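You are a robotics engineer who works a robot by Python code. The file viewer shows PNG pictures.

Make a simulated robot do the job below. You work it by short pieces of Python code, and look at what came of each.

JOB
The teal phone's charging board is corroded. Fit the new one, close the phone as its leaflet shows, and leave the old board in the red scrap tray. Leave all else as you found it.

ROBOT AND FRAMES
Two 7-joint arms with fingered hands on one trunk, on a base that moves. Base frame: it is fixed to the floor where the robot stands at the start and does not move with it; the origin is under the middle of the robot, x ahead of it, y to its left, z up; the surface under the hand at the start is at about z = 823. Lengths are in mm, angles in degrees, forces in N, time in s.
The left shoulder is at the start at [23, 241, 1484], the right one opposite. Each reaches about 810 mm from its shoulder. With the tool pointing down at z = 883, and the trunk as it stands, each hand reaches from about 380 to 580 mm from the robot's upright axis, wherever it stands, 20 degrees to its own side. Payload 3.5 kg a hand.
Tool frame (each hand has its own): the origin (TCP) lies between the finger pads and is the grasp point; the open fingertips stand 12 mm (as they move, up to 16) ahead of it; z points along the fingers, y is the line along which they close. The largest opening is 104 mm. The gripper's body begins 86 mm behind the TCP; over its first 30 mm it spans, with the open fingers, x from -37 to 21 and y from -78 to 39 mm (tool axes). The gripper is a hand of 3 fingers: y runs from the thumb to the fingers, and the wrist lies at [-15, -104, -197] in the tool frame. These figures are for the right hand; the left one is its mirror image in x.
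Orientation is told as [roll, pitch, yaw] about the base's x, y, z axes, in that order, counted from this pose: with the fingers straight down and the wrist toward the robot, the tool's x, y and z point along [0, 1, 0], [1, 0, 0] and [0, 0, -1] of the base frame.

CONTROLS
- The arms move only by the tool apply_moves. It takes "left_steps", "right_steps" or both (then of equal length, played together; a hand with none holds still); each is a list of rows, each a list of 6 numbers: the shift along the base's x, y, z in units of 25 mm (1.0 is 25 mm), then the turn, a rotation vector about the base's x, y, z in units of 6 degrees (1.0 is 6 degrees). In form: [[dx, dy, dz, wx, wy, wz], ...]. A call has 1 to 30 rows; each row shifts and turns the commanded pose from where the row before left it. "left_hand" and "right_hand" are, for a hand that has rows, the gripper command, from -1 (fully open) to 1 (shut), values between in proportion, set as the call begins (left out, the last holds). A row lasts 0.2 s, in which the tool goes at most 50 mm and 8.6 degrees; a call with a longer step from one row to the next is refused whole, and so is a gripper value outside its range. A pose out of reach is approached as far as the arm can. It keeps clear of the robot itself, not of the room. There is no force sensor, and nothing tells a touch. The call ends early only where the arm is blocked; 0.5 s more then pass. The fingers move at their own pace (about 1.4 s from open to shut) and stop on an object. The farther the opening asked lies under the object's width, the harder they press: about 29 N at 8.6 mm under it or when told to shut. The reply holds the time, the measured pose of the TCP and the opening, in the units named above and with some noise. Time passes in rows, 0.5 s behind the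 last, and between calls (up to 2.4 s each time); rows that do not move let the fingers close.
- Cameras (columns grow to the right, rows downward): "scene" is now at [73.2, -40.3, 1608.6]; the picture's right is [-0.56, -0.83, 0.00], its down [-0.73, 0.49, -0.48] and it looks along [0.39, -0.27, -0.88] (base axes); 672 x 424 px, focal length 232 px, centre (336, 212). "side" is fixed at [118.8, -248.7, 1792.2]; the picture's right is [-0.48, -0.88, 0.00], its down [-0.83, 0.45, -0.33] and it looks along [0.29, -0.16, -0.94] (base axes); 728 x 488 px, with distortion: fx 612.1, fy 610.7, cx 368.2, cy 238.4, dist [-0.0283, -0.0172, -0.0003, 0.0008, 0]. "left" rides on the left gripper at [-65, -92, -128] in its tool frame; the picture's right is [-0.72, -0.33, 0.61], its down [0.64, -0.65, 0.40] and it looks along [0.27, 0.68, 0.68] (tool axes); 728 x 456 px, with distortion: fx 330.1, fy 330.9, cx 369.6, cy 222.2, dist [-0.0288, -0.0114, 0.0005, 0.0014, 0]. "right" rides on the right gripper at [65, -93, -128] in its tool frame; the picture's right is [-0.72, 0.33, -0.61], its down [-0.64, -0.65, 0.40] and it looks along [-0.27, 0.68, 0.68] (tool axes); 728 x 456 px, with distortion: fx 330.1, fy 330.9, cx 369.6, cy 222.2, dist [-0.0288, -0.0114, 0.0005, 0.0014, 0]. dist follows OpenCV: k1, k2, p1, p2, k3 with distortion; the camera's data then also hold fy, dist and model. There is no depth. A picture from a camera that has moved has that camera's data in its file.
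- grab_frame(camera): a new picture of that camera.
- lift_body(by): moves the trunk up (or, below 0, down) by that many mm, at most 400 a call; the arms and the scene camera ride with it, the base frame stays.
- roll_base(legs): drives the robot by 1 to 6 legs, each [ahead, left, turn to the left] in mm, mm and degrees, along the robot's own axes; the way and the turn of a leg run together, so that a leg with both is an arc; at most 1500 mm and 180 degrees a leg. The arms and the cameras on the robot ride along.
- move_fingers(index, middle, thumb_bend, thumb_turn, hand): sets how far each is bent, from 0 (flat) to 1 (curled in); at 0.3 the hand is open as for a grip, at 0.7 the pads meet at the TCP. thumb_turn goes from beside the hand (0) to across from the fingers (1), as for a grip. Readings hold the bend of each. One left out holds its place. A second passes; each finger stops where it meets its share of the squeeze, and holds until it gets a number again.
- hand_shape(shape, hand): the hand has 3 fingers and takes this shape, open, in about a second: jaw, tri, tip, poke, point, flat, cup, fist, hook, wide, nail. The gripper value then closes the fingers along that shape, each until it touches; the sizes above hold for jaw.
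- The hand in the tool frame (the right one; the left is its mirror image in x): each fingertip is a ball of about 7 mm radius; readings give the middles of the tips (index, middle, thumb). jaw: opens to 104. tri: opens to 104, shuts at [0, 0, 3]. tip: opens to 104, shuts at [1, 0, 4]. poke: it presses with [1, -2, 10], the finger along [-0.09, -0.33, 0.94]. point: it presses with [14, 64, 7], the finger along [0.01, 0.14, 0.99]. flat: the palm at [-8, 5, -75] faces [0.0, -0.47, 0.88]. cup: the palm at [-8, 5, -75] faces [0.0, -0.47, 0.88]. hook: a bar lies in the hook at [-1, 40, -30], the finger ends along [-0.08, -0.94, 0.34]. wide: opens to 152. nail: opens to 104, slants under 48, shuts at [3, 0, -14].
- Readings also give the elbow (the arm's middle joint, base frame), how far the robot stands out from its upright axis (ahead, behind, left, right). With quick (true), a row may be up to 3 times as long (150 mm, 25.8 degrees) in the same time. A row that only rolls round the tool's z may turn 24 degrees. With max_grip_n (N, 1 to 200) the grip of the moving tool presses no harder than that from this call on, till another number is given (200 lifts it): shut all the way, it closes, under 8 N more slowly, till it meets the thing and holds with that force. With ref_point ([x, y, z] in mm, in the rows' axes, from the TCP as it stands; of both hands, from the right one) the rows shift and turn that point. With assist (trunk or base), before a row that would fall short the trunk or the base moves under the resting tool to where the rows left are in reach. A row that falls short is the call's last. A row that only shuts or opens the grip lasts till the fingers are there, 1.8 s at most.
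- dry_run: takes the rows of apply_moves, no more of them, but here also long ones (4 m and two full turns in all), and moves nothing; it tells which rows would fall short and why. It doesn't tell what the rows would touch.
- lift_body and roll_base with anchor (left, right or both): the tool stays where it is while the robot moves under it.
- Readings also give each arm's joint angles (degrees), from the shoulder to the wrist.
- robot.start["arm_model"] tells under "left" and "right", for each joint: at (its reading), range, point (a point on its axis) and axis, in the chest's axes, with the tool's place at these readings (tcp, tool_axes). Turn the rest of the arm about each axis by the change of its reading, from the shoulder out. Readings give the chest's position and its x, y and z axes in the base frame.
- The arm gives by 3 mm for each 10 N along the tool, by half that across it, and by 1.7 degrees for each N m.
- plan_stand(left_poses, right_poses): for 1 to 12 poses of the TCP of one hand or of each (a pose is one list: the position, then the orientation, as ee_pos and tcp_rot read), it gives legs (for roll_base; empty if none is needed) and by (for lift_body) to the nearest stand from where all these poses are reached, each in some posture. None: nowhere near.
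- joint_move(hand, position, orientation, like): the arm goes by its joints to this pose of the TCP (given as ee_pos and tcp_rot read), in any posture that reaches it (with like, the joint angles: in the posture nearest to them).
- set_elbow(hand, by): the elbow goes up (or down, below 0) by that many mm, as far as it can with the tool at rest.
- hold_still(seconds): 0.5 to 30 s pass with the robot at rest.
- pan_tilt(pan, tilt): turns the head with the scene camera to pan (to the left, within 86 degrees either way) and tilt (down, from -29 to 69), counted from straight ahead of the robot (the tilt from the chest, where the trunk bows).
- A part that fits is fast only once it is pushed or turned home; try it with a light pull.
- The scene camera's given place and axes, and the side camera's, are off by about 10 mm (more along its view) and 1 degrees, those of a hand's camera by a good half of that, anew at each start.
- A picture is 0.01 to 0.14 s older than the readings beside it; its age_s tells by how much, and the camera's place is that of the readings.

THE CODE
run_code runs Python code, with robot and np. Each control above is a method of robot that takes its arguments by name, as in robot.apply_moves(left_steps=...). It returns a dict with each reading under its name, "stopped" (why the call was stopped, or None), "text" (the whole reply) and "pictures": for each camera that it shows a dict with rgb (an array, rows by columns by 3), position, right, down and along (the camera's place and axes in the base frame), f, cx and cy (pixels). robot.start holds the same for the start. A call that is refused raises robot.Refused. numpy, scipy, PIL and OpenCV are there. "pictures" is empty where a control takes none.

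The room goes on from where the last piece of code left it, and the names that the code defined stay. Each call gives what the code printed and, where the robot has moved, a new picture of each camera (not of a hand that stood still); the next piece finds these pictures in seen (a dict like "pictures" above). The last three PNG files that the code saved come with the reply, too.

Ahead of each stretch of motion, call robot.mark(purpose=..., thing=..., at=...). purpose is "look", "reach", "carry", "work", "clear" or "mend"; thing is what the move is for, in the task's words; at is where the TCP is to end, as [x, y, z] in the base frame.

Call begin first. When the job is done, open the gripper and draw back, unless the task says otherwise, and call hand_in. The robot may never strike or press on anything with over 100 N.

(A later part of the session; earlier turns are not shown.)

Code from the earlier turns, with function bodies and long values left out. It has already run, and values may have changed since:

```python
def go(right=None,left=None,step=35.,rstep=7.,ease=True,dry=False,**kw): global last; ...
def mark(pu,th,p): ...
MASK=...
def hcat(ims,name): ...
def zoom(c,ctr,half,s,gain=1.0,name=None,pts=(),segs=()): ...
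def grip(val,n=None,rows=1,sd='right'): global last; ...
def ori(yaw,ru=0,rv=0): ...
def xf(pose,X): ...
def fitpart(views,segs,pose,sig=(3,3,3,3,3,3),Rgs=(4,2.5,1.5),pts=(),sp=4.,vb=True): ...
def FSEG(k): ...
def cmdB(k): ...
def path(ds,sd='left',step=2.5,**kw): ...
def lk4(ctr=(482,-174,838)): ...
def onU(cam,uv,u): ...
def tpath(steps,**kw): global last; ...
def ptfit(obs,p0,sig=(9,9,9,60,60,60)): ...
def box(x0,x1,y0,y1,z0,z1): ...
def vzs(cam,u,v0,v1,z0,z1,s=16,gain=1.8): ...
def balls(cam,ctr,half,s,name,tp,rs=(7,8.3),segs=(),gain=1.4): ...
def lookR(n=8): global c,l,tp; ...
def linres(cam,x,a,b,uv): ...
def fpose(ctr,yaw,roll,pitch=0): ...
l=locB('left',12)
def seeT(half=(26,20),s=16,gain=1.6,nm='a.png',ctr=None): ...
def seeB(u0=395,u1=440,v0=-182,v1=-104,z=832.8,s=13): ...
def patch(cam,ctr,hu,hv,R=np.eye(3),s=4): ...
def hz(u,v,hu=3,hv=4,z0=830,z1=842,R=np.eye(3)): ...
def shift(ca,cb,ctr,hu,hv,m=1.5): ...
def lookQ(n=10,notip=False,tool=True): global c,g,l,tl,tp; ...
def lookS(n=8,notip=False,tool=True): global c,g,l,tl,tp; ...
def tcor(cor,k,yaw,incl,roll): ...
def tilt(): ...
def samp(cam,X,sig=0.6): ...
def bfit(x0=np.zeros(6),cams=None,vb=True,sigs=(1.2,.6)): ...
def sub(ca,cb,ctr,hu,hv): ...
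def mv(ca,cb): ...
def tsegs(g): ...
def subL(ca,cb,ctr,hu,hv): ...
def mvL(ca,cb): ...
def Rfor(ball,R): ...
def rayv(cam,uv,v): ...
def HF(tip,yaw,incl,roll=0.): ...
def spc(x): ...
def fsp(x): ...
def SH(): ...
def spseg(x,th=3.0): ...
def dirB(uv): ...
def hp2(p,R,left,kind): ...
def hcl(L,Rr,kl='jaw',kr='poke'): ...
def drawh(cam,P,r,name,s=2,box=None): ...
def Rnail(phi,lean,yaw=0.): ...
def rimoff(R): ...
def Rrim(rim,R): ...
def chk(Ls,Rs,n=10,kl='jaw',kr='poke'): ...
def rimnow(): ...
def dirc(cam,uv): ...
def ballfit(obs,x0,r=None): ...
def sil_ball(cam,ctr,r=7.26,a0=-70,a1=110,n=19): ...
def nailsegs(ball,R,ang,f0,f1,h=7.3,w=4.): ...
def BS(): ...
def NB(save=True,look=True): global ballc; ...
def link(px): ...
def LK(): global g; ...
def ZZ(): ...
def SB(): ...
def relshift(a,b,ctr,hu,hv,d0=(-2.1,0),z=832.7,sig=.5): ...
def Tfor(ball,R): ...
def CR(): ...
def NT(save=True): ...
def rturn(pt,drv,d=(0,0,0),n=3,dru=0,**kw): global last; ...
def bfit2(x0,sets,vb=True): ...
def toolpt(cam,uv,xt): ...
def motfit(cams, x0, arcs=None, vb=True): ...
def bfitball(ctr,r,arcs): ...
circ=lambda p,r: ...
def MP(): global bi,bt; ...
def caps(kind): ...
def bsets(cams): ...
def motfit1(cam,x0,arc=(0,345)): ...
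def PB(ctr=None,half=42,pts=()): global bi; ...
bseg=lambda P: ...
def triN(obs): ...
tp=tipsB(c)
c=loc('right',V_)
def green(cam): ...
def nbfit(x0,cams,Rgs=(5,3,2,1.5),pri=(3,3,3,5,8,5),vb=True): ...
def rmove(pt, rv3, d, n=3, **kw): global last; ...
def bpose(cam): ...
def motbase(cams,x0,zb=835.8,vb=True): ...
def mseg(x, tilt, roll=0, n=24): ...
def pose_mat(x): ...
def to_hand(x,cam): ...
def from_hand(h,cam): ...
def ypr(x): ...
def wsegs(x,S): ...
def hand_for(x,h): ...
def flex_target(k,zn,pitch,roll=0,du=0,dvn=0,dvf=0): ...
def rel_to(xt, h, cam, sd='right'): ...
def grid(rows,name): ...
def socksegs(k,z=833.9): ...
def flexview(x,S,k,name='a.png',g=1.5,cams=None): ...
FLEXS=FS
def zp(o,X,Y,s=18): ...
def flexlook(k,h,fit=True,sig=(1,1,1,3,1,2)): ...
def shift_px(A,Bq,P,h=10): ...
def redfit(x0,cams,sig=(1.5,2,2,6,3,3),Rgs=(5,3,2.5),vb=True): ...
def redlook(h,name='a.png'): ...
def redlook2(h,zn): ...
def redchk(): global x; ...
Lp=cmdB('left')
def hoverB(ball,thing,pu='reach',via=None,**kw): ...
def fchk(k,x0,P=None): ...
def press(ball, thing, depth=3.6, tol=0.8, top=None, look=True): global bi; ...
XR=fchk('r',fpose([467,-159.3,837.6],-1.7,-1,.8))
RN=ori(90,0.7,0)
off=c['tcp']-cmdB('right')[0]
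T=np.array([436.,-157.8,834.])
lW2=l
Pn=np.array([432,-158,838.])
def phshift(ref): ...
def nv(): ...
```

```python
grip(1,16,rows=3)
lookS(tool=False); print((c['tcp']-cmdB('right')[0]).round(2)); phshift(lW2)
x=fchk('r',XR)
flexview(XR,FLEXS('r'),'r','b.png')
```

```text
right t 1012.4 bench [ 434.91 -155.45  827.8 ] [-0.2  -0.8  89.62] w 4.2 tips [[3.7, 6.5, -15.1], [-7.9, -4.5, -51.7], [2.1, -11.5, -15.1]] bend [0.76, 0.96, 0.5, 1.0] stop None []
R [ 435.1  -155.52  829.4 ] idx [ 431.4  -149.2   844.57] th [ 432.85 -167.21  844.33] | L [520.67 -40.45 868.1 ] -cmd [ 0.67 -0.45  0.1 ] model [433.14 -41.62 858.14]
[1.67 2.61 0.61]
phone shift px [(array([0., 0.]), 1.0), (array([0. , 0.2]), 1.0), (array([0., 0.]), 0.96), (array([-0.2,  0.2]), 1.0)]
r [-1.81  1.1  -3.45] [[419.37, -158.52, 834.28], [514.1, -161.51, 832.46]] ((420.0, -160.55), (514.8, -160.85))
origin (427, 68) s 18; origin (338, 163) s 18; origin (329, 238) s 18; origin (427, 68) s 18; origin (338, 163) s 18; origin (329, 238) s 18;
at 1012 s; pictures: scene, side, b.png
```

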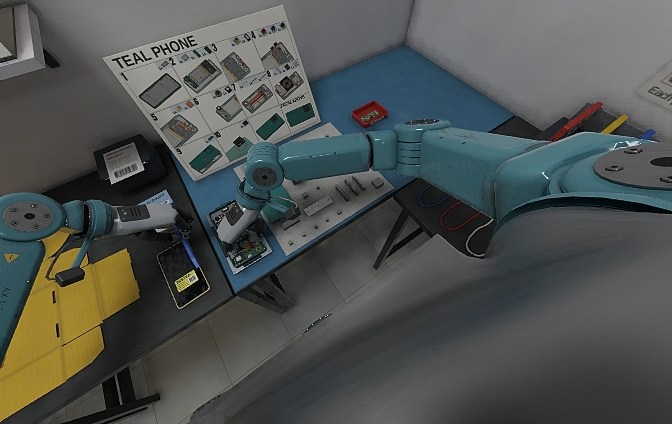

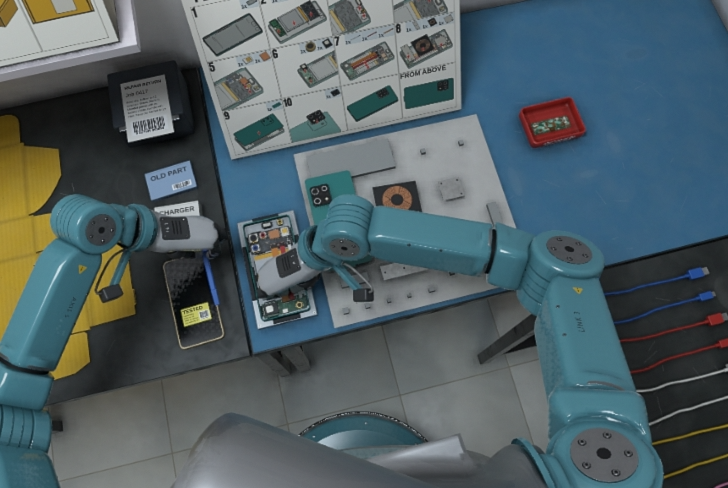

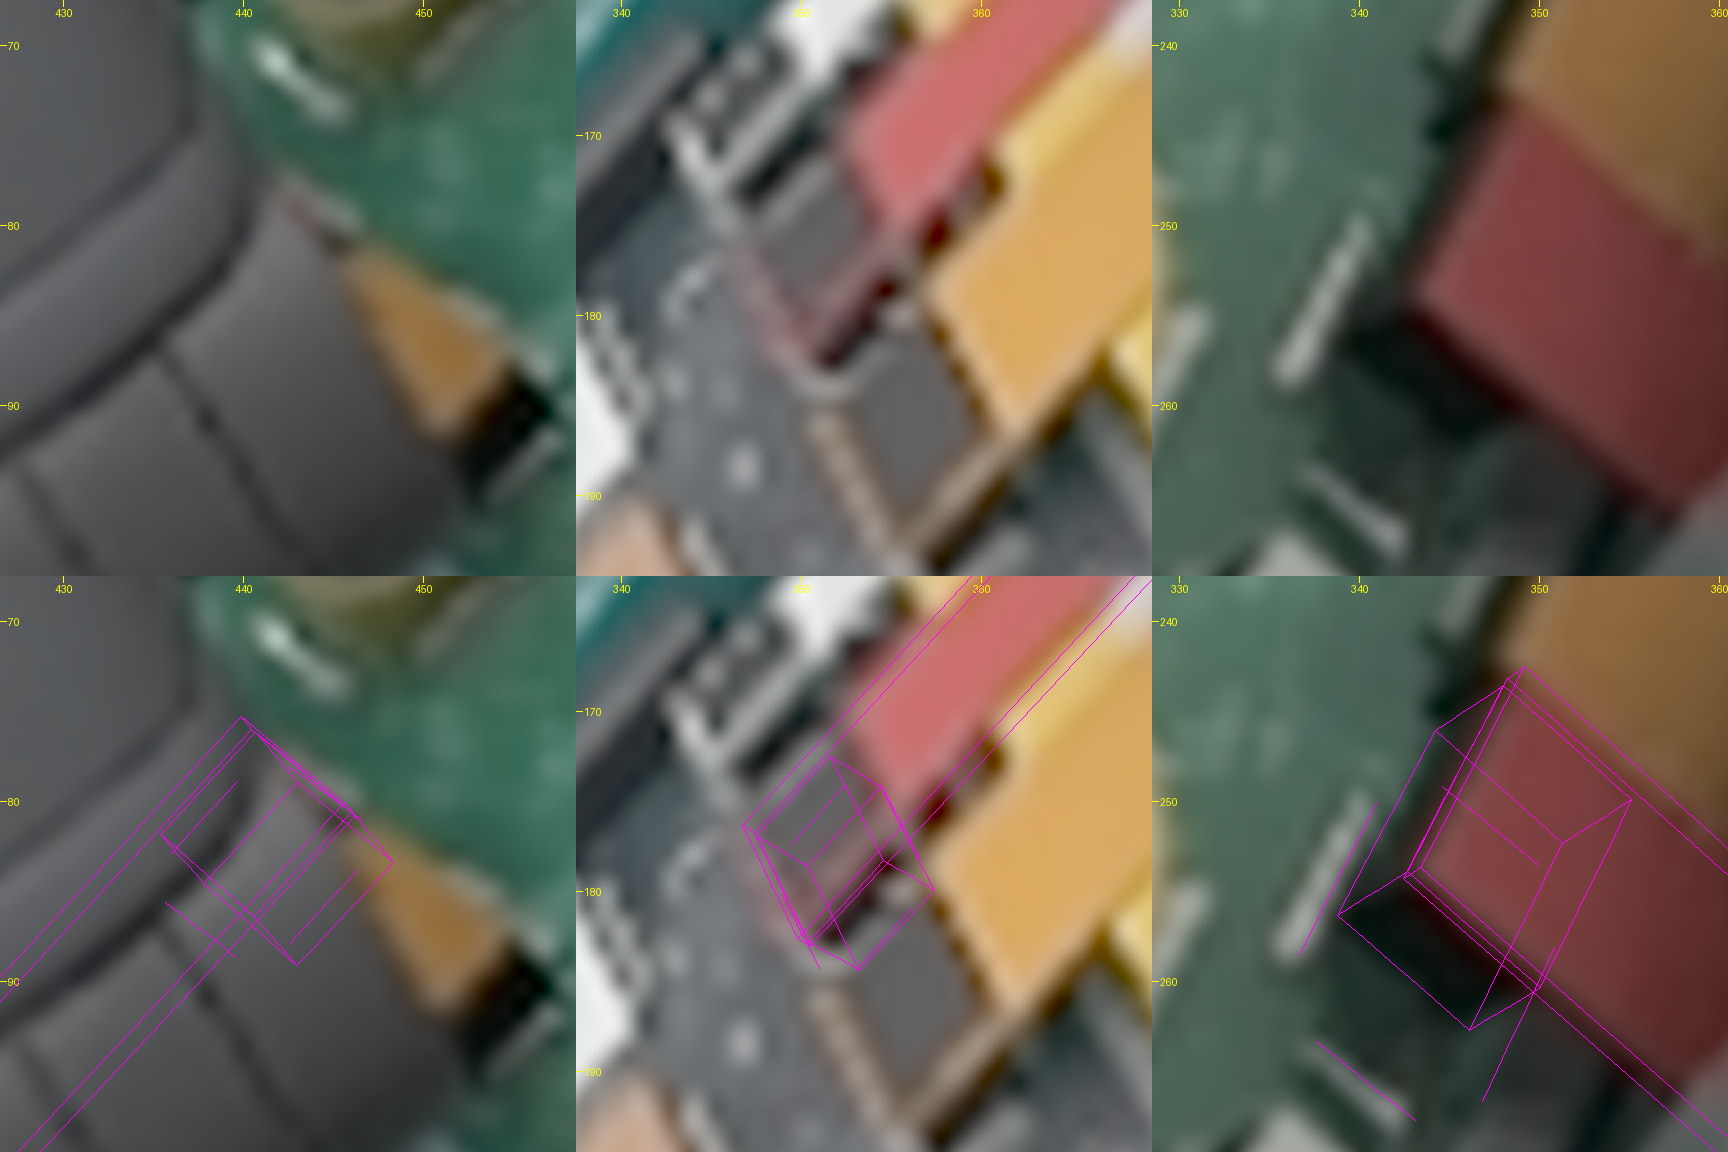

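```python
path([(0,0,3)],sd='right',step=1.)
lookS(tool=False); print((c['tcp']-cmdB('right')[0]).round(2)); phshift(lW2)
x=fchk('r',XR)
flexview(XR,FLEXS('r'),'r','b.png')
```

```text
right t 1013.7 bench [ 435.43 -156.25  830.  ] [-0.1  -0.7  89.52] w 3.6 tips [[3.7, 6.5, -15.1], [-7.9, -4.5, -51.7], [2.4, -11.0, -15.2]] bend [0.76, 0.96, 0.5, 1.0] stop None []
R [ 435.48 -155.71  830.36] idx [ 431.76 -149.37  845.52] th [ 432.9  -166.88  845.41] | L [520.78 -40.57 868.01] -cmd [ 0.78 -0.57  0.01] model [433.24 -41.72 858.06]
[ 2.05  2.42 -1.42]
phone shift px [(array([-1.2, -0.8]), 1.0), (array([-0.2,  0.2]), 1.0), (array([-1.2, -0.8]), 0.96), (array([-0.6,  0.2]), 0.99)]
r [-1.95  1.12 -1.97] [[418.82, -158.33, 834.93], [513.55, -161.56, 833.08]] ((420.0, -160.55), (514.8, -160.85))
origin (427, 68) s 18; origin (338, 163) s 18; origin (328, 238) s 18; origin (427, 68) s 18; origin (338, 163) s 18; origin (328, 238) s 18;
at 1014 s; pictures: scene, side, b.png
```

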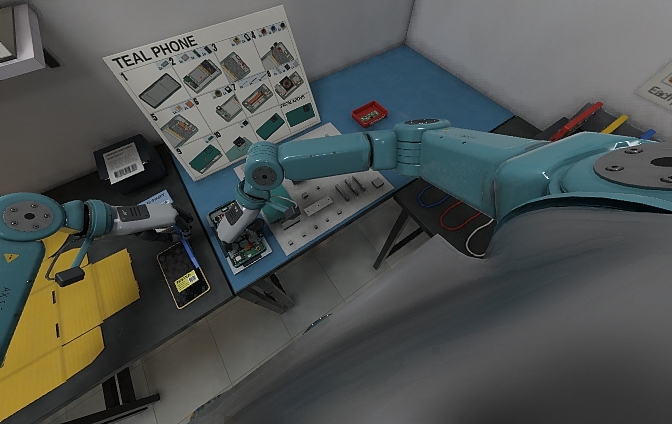

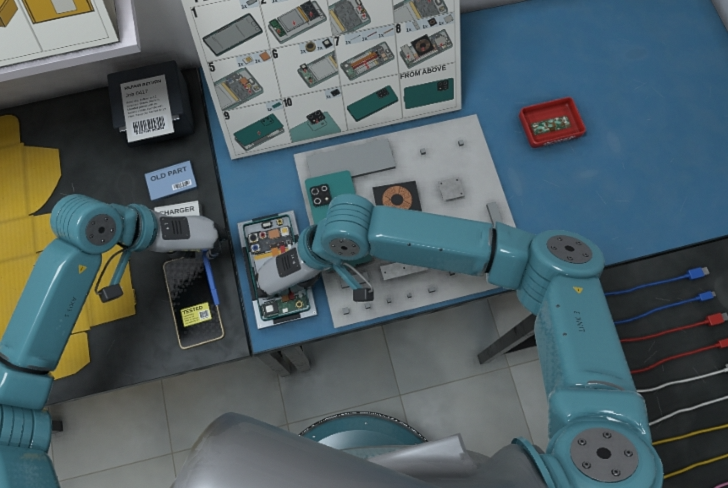

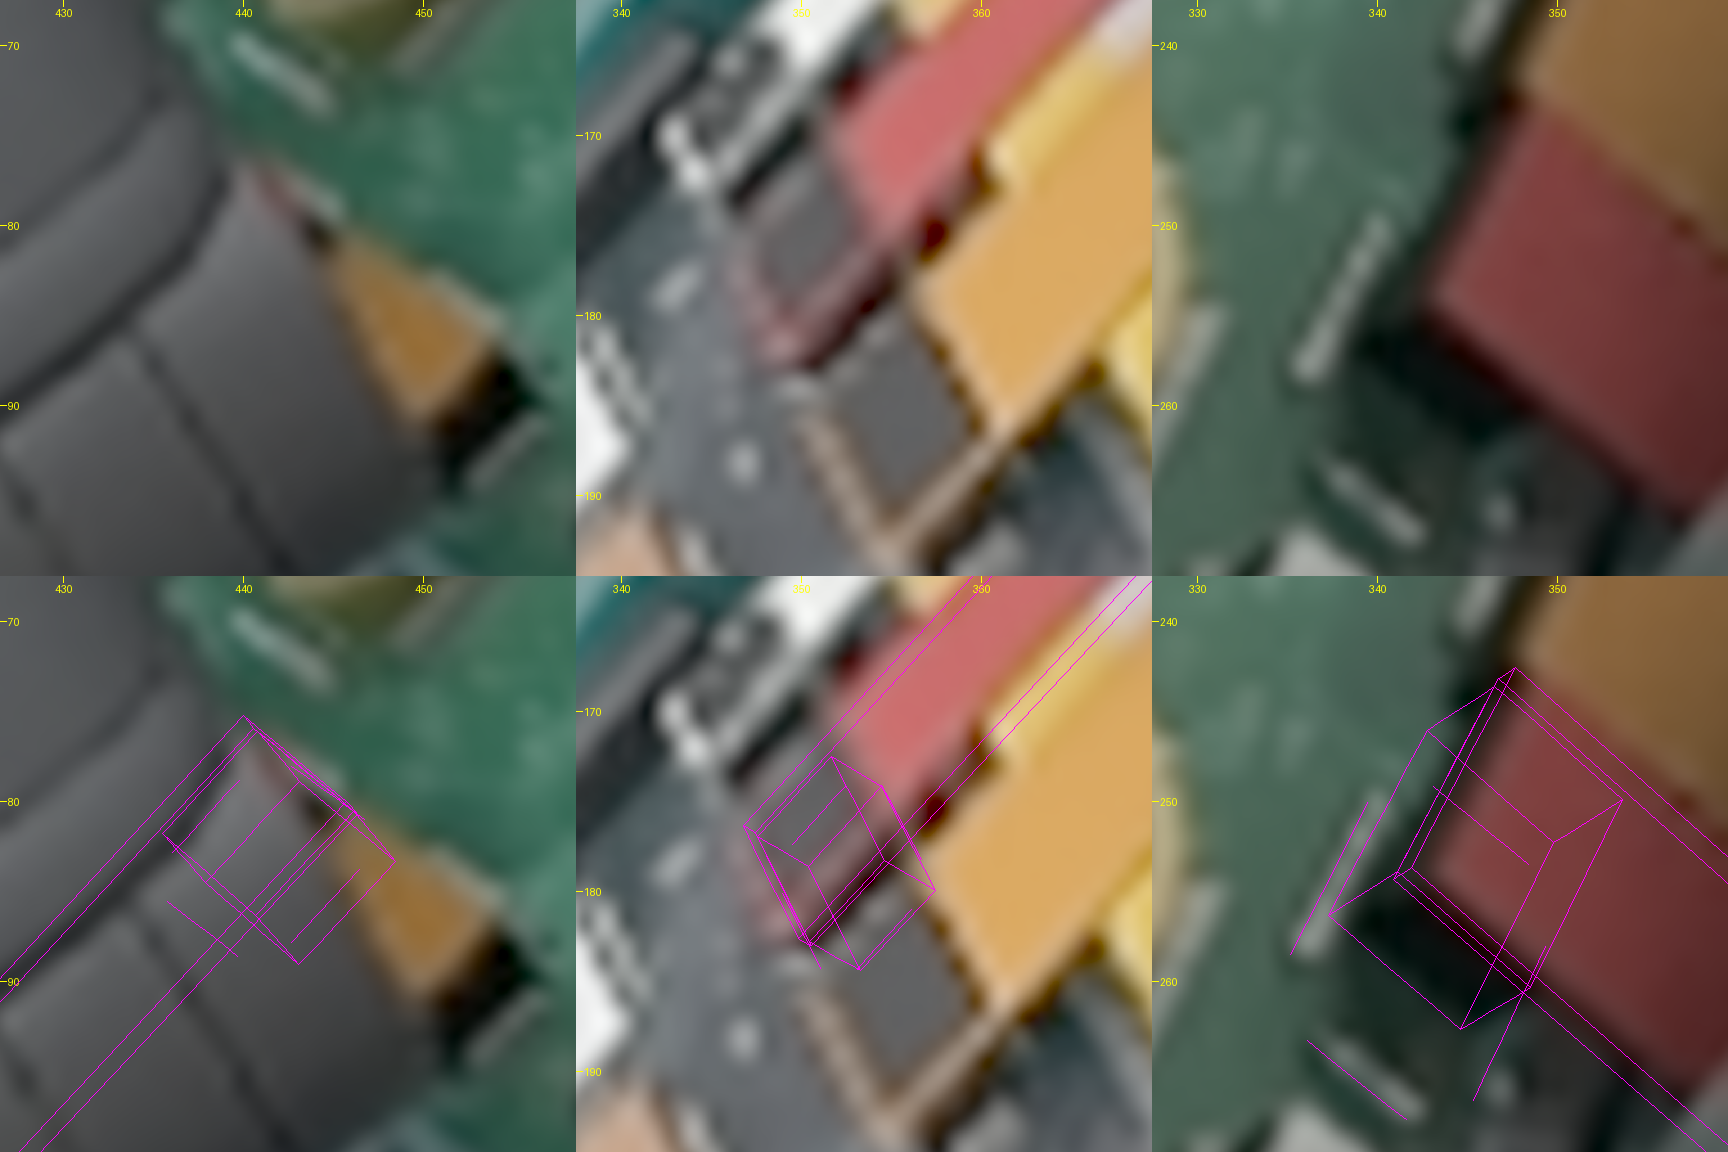

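```python
path([(0,0,-4.5)],sd='right',step=1.5)
lookS(tool=False); print((c['tcp']-cmdB('right')[0]).round(2)); phshift(lW2)
PV=np.array([432,-143,836.7])
print(hcl(Lp,(cmdB('right')[0],ori(90,-10,0)),kr='tip'))
rmove(PV,[-7,0,0],[0,0,0],n=4)
lookS(tool=False); print((c['tcp']-cmdB('right')[0]).round(2)); phshift(lW2)
x=fchk('r',XR)
flexview(XR,FLEXS('r'),'r','b.png'); nv()
```

```text
right t 1014.3 bench [ 437.04 -154.89  828.  ] [-0.3  -0.8  89.52] w 4.1 tips [[3.7, 6.5, -15.1], [-7.9, -4.5, -51.7], [2.2, -11.2, -15.6]] bend [0.76, 0.96, 0.5, 1.0] stop None []
R [ 435.71 -155.54  829.45] idx [ 431.97 -149.22  844.61] th [ 433.3  -166.94  844.88] | L [520.72 -40.64 868.04] -cmd [ 0.72 -0.64  0.04] model [433.18 -41.82 858.07]
[2.28 2.59 2.16]
phone shift px [(array([-0.6,  0.6]), 1.0), (array([0., 0.]), 1.0), (array([-0.6,  0.8]), 0.96), (array([-0.4,  0.6]), 0.99)]
(48, array([504., -68., 934.]), array([ 453., -123.,  923.]))
right t 1015.4 bench [ 435.89 -156.02  829.  ] [-0.2   5.5  89.72] w 4.1 tips [[4.3, 6.8, -16.0], [-7.9, -4.5, -51.7], [2.1, -10.9, -14.9]] bend [0.76, 0.96, 0.5, 1.0] stop None []
R [ 435.53 -156.34  829.91] idx [ 431.21 -147.95  845.12] th [ 433.31 -165.68  845.81] | L [520.73 -40.42 867.89] -cmd [ 0.73 -0.42 -0.11] model [433.19 -41.59 857.94]
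[2.1  2.58 1.04]
phone shift px [(array([-0.4,  0.4]), 1.0), (array([0. , 0.4]), 1.0), (array([-0.4,  0.4]), 0.94), (array([-0.4,  0.4]), 0.99)]
r [-2.04  1.01 -2.97] [[419.18, -158.08, 834.44], [513.9, -161.45, 832.77]] ((420.0, -160.55), (514.8, -160.85))
origin (427, 68) s 18; origin (338, 163) s 18; origin (328, 238) s 18; origin (427, 68) s 18; origin (338, 163) s 18; origin (328, 238) s 18; origin (387, 54) s 11; origin (321, 221) s 9.8;
at 1015 s; pictures: scene, right, side, b.png, a.png
```

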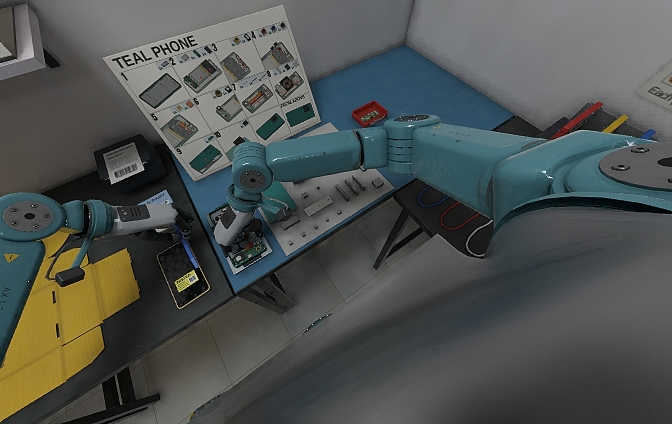

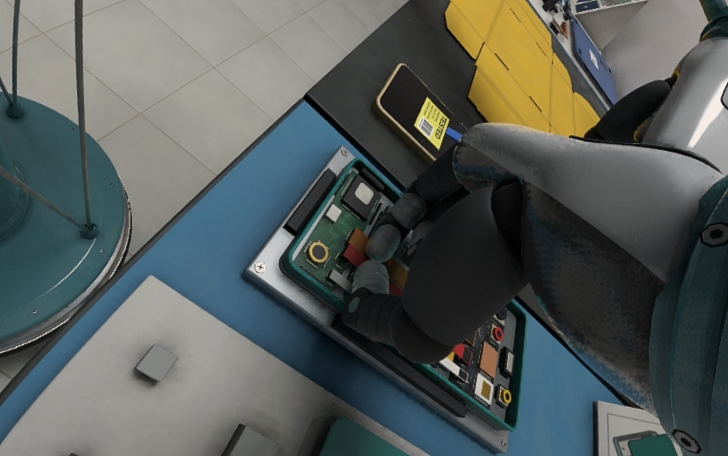

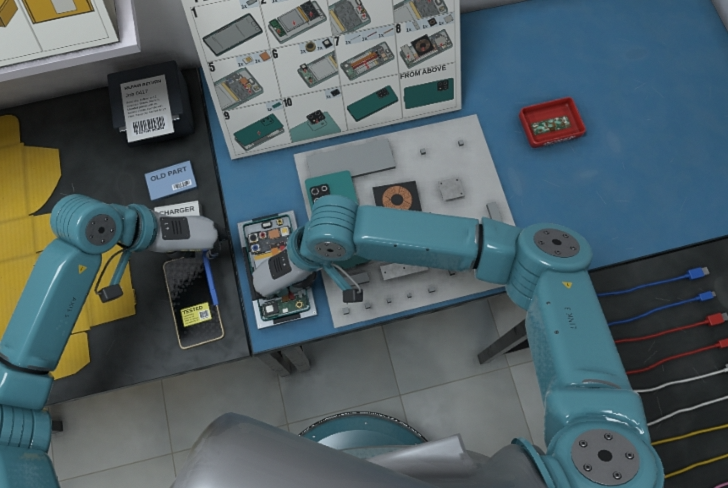

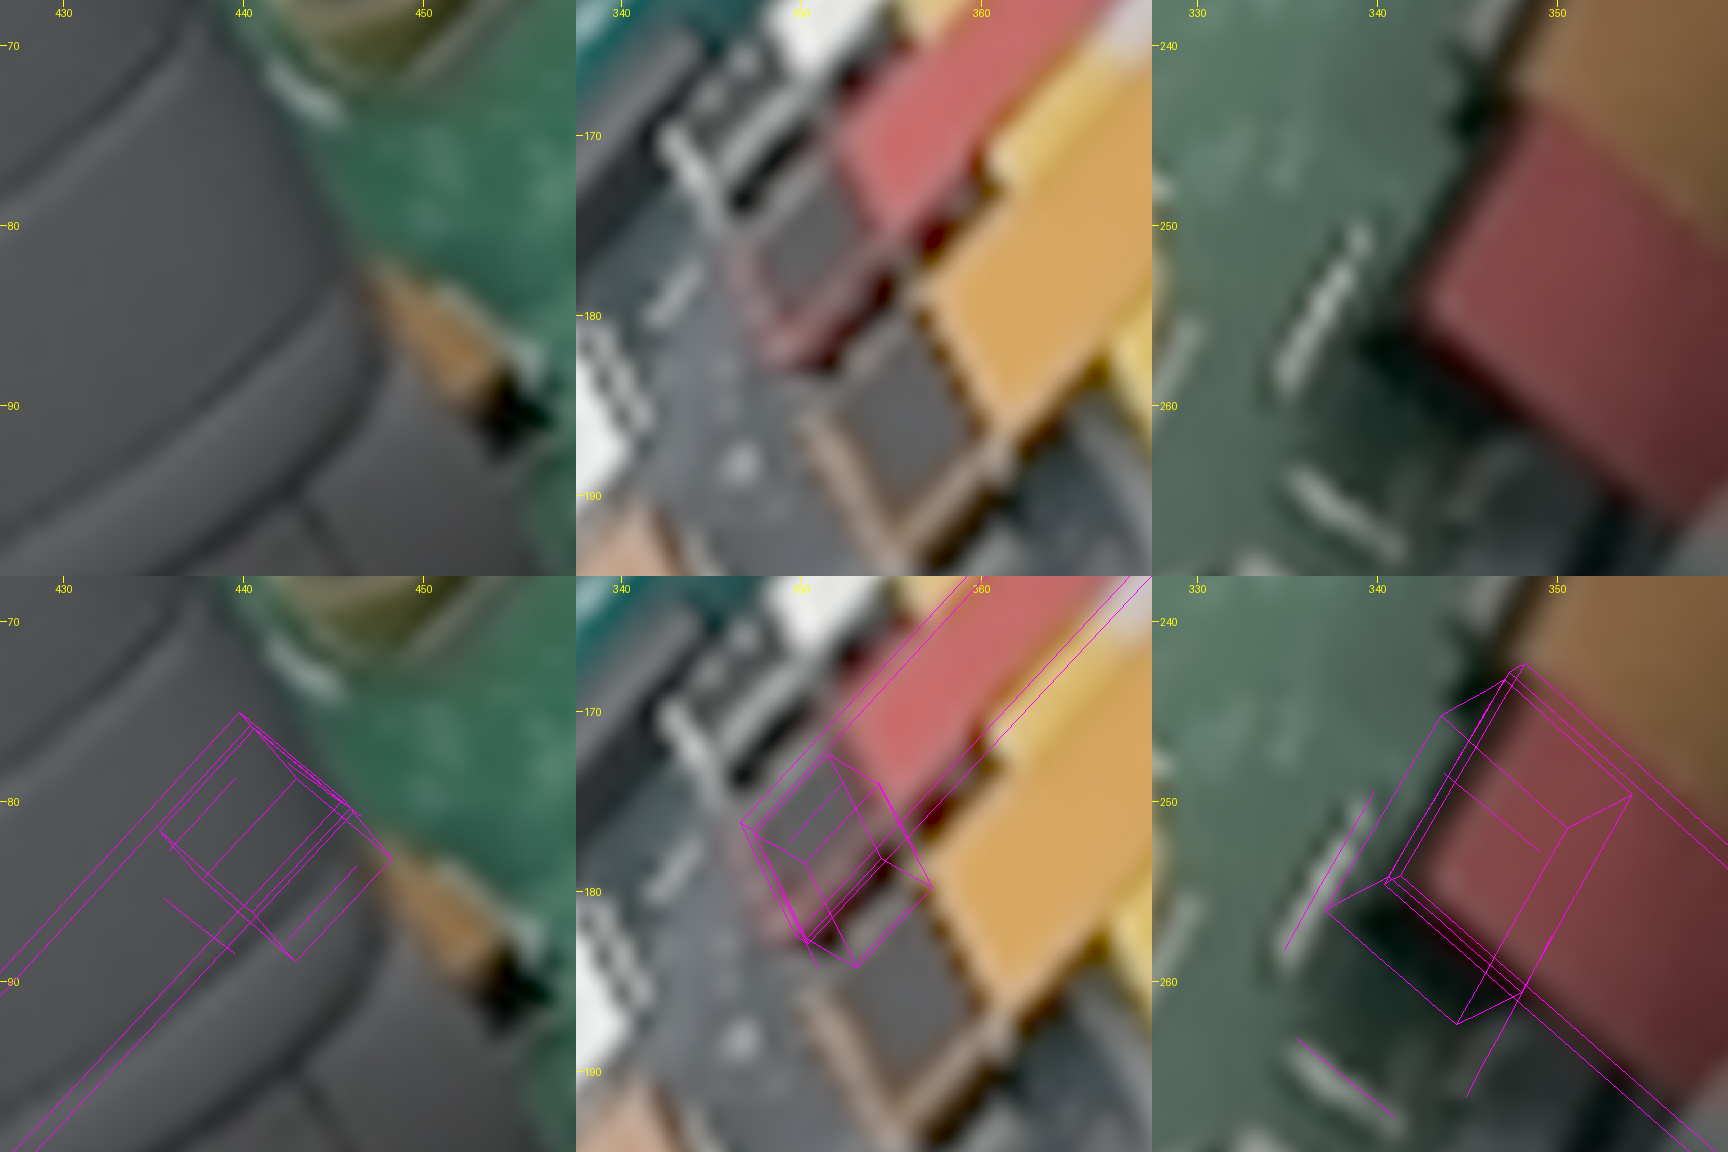

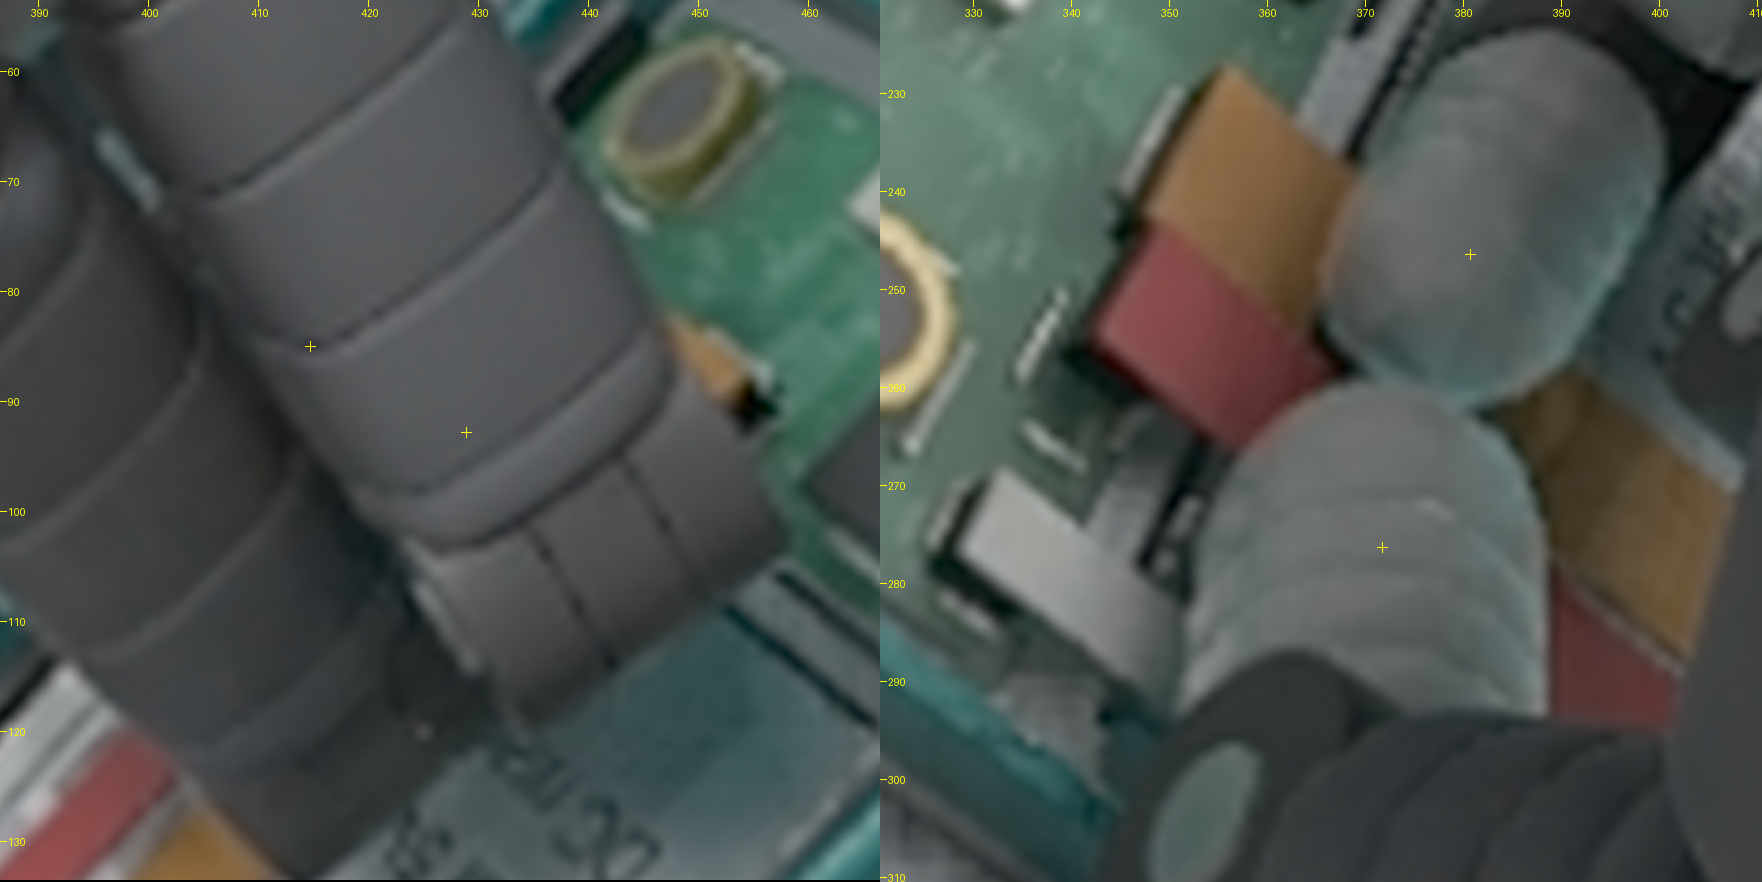

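```python
print(hcl(Lp,(cmdB('right')[0],ori(90,-15,0)),kr='tip'))
rmove(PV,[-7,0,0],[0,0,-1.],n=4)
lookS(tool=False); print((c['tcp']-cmdB('right')[0]).round(2)); phshift(lW2)
x=fchk('r',XR)
flexview(XR,FLEXS('r'),'r','b.png'); nv()
```

```text
(43, array([506., -69., 922.]), array([ 453., -116.,  921.]))
right t 1016.4 bench [ 436.48 -156.69  830.7 ] [ 0.   12.9  89.62] w 0.1 tips [[4.6, 3.9, -14.5], [-7.9, -4.5, -51.7], [1.3, -8.8, -16.0]] bend [0.77, 0.96, 0.5, 1.0] stop None []
R [ 435.51 -158.69  831.54] idx [ 430.94 -151.61  844.79] th [ 434.15 -163.67  849.1 ] | L [520.43 -40.68 867.82] -cmd [ 0.43 -0.68 -0.18] model [432.9  -41.86 857.85]
[2.07 0.96 1.99]
phone shift px [(array([-0.4,  0.4]), 0.99), (array([0.2, 0. ]), 1.0), (array([-0.4,  0.4]), 0.77), (array([-0.2,  0.4]), 0.99)]
r [ -1.7    1.43 -17.62] [[419.92, -159.89, 835.18], [514.65, -162.7, 832.81]] ((420.0, -160.55), (514.8, -160.85))
origin (427, 68) s 18; origin (338, 163) s 18; origin (328, 236) s 18; origin (427, 68) s 18; origin (338, 163) s 18; origin (328, 236) s 18; origin (387, 55) s 11; origin (321, 220) s 9.8;
at 1016 s; pictures: scene, right, side, b.png, a.png
```

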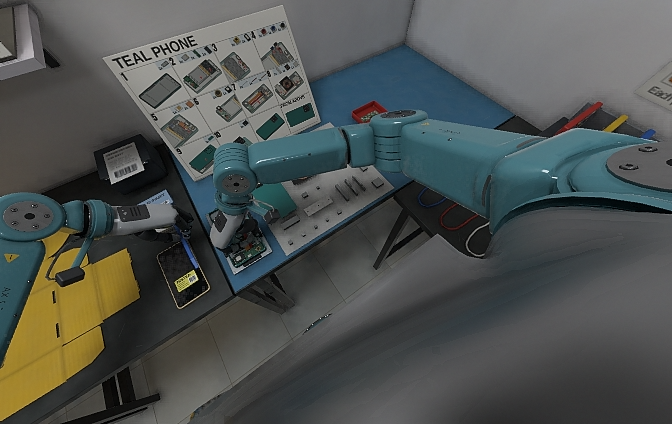

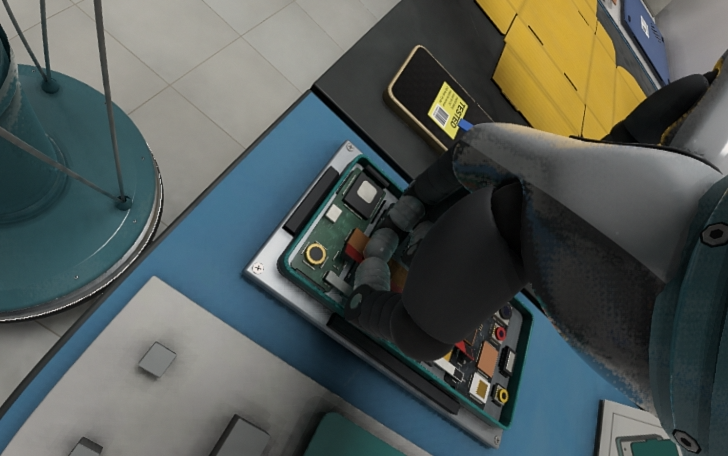

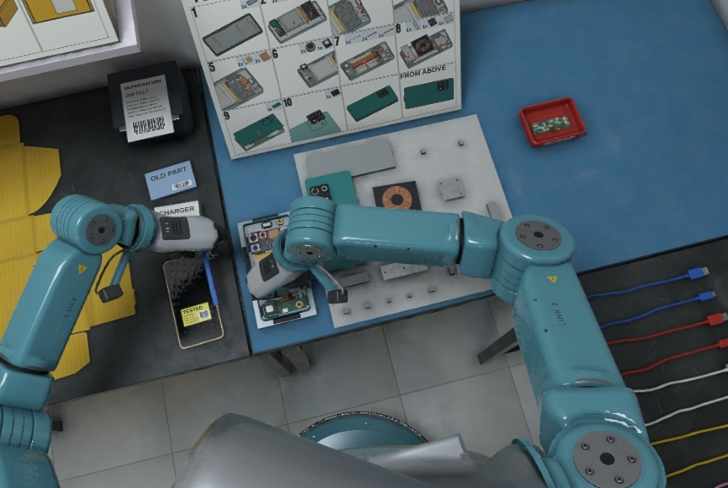

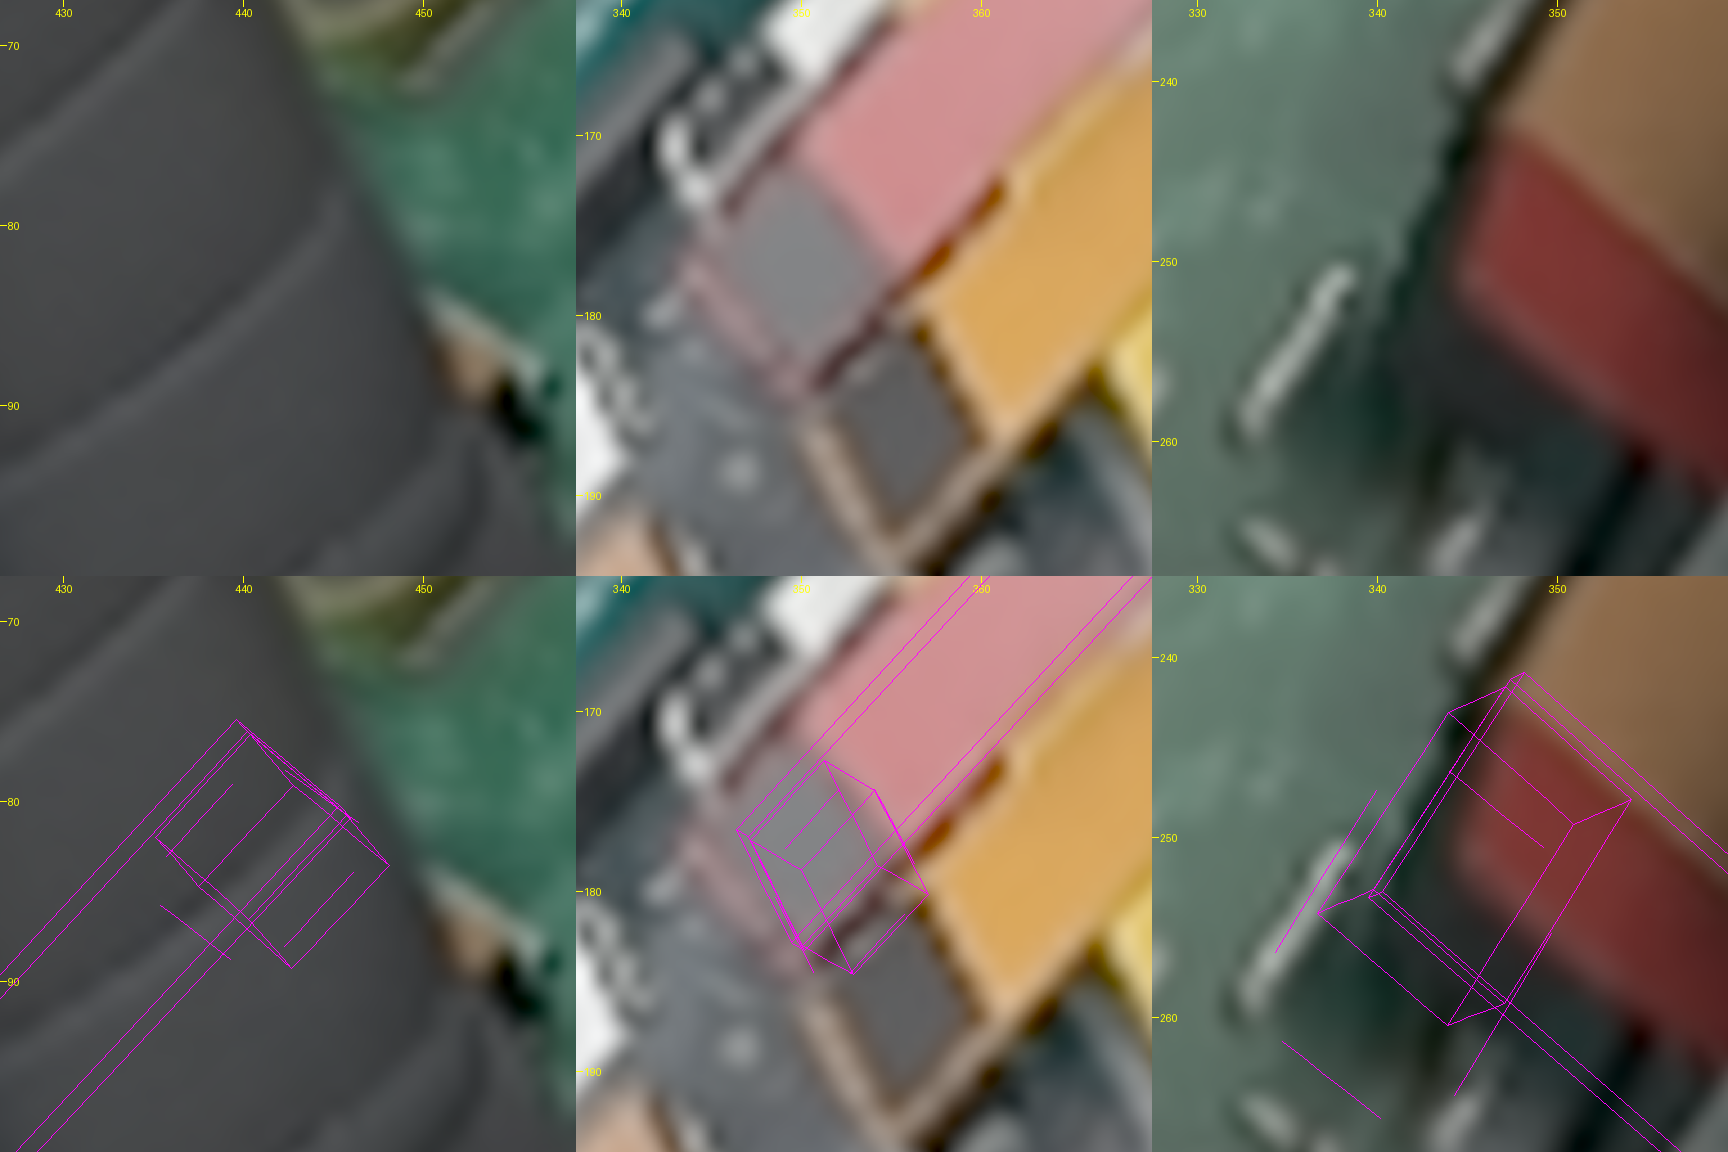

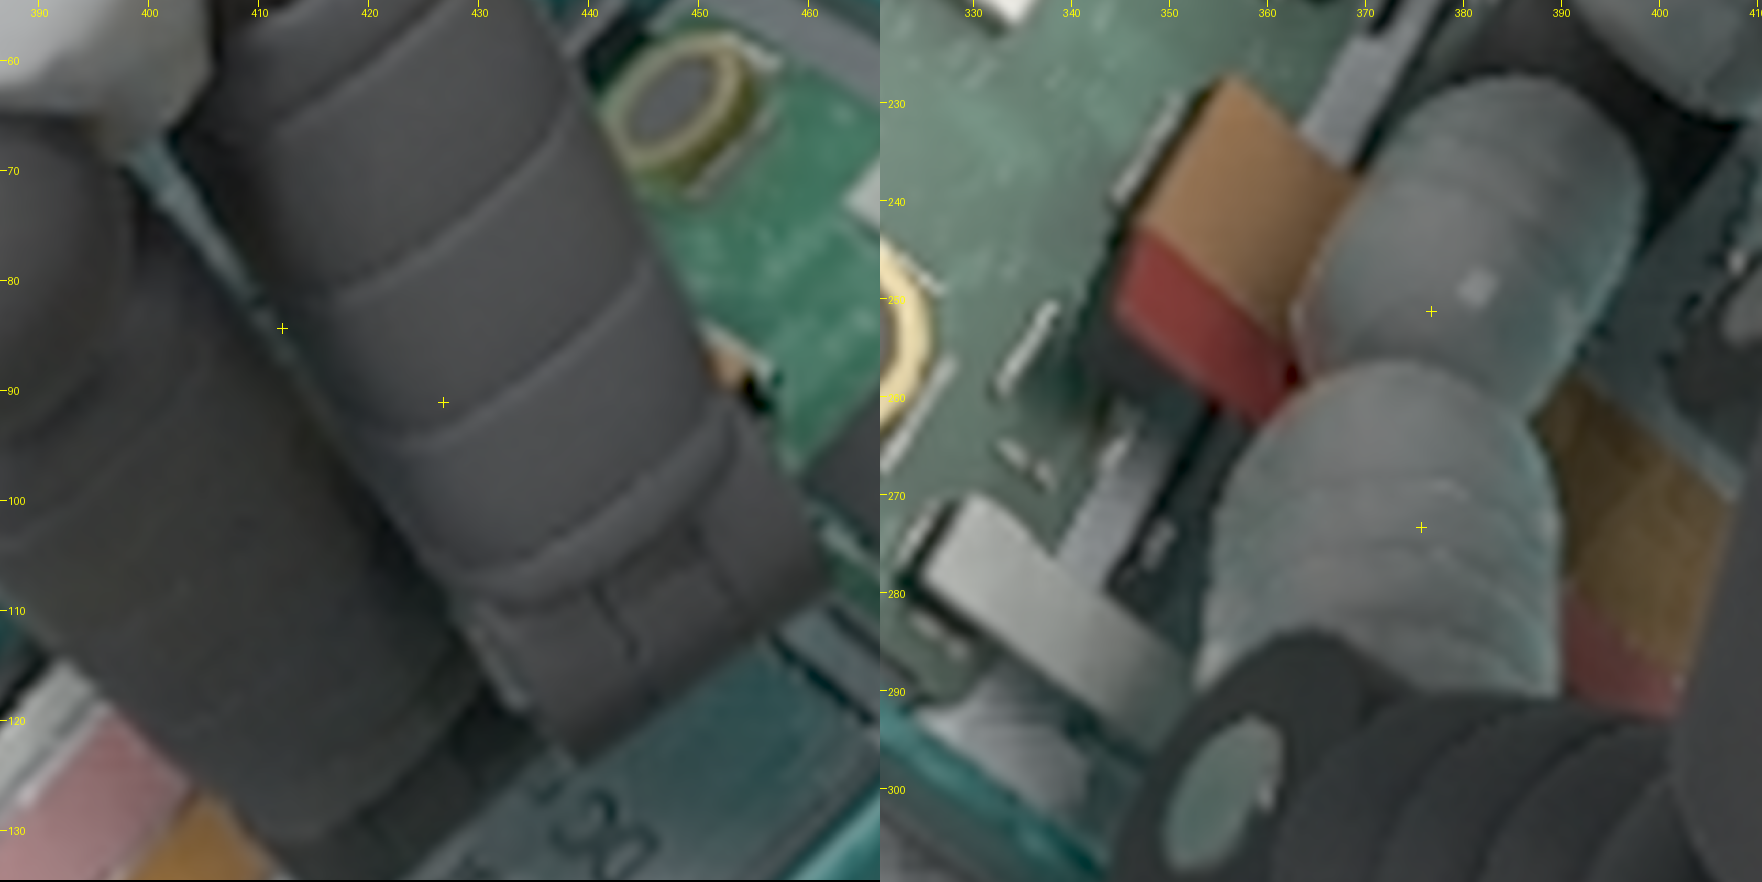

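```python
x0=fpose([468,-159.3,838.7],-1.5,-28,.8)
pts=[(l,(50.2,4.0,0),np.array([349.8,184.7])),(l,(50.2,-4.0,0),np.array([343.3,177.3])),(c,(-50.2,-4.0,0),np.array([344.5,251.3])),(c,(-50.2,4.0,0),np.array([347.3,242.8]))]
x=fitpart([(c,MASK['right']),(l,MASK['left'])],FSEG('r'),x0,sig=(1,1,1,10,2,2),Rgs=(2,1.5,1.2),pts=pts,sp=3.)
print(x[:3].round(2),ypr(x),xf(x,[(-47.4,0,-4),(47.4,0,-4),(-47.4,3.8,-4),(47.4,3.8,-4),(-35,4.1,0),(-35,-4.1,0)]).round(2).tolist(),to_hand(x,c)[0].round(2))
flexview(x,FLEXS('r'),'r')
```

```text
pose [ 467.52 -159.14  839.52  -31.98    1.29   -0.42] n [26, 39] med 0.32 sd [0.1  0.05 0.07 0.74 0.09 0.09]
[ 467.52 -159.14  839.52] [ -0.75   1.11 -31.99] [[420.03, -160.64, 837.05], [514.81, -161.88, 835.2], [420.04, -157.42, 835.03], [514.81, -158.65, 833.19], [432.53, -155.21, 838.03], [432.52, -162.16, 842.37]] [-32.02  -1.99  -7.69]
origin (422, 65) s 18; origin (335, 162) s 18; origin (329, 239) s 18; origin (422, 65) s 18; origin (335, 162) s 18; origin (329, 239) s 18;
at 1016 s; pictures: a.png
```

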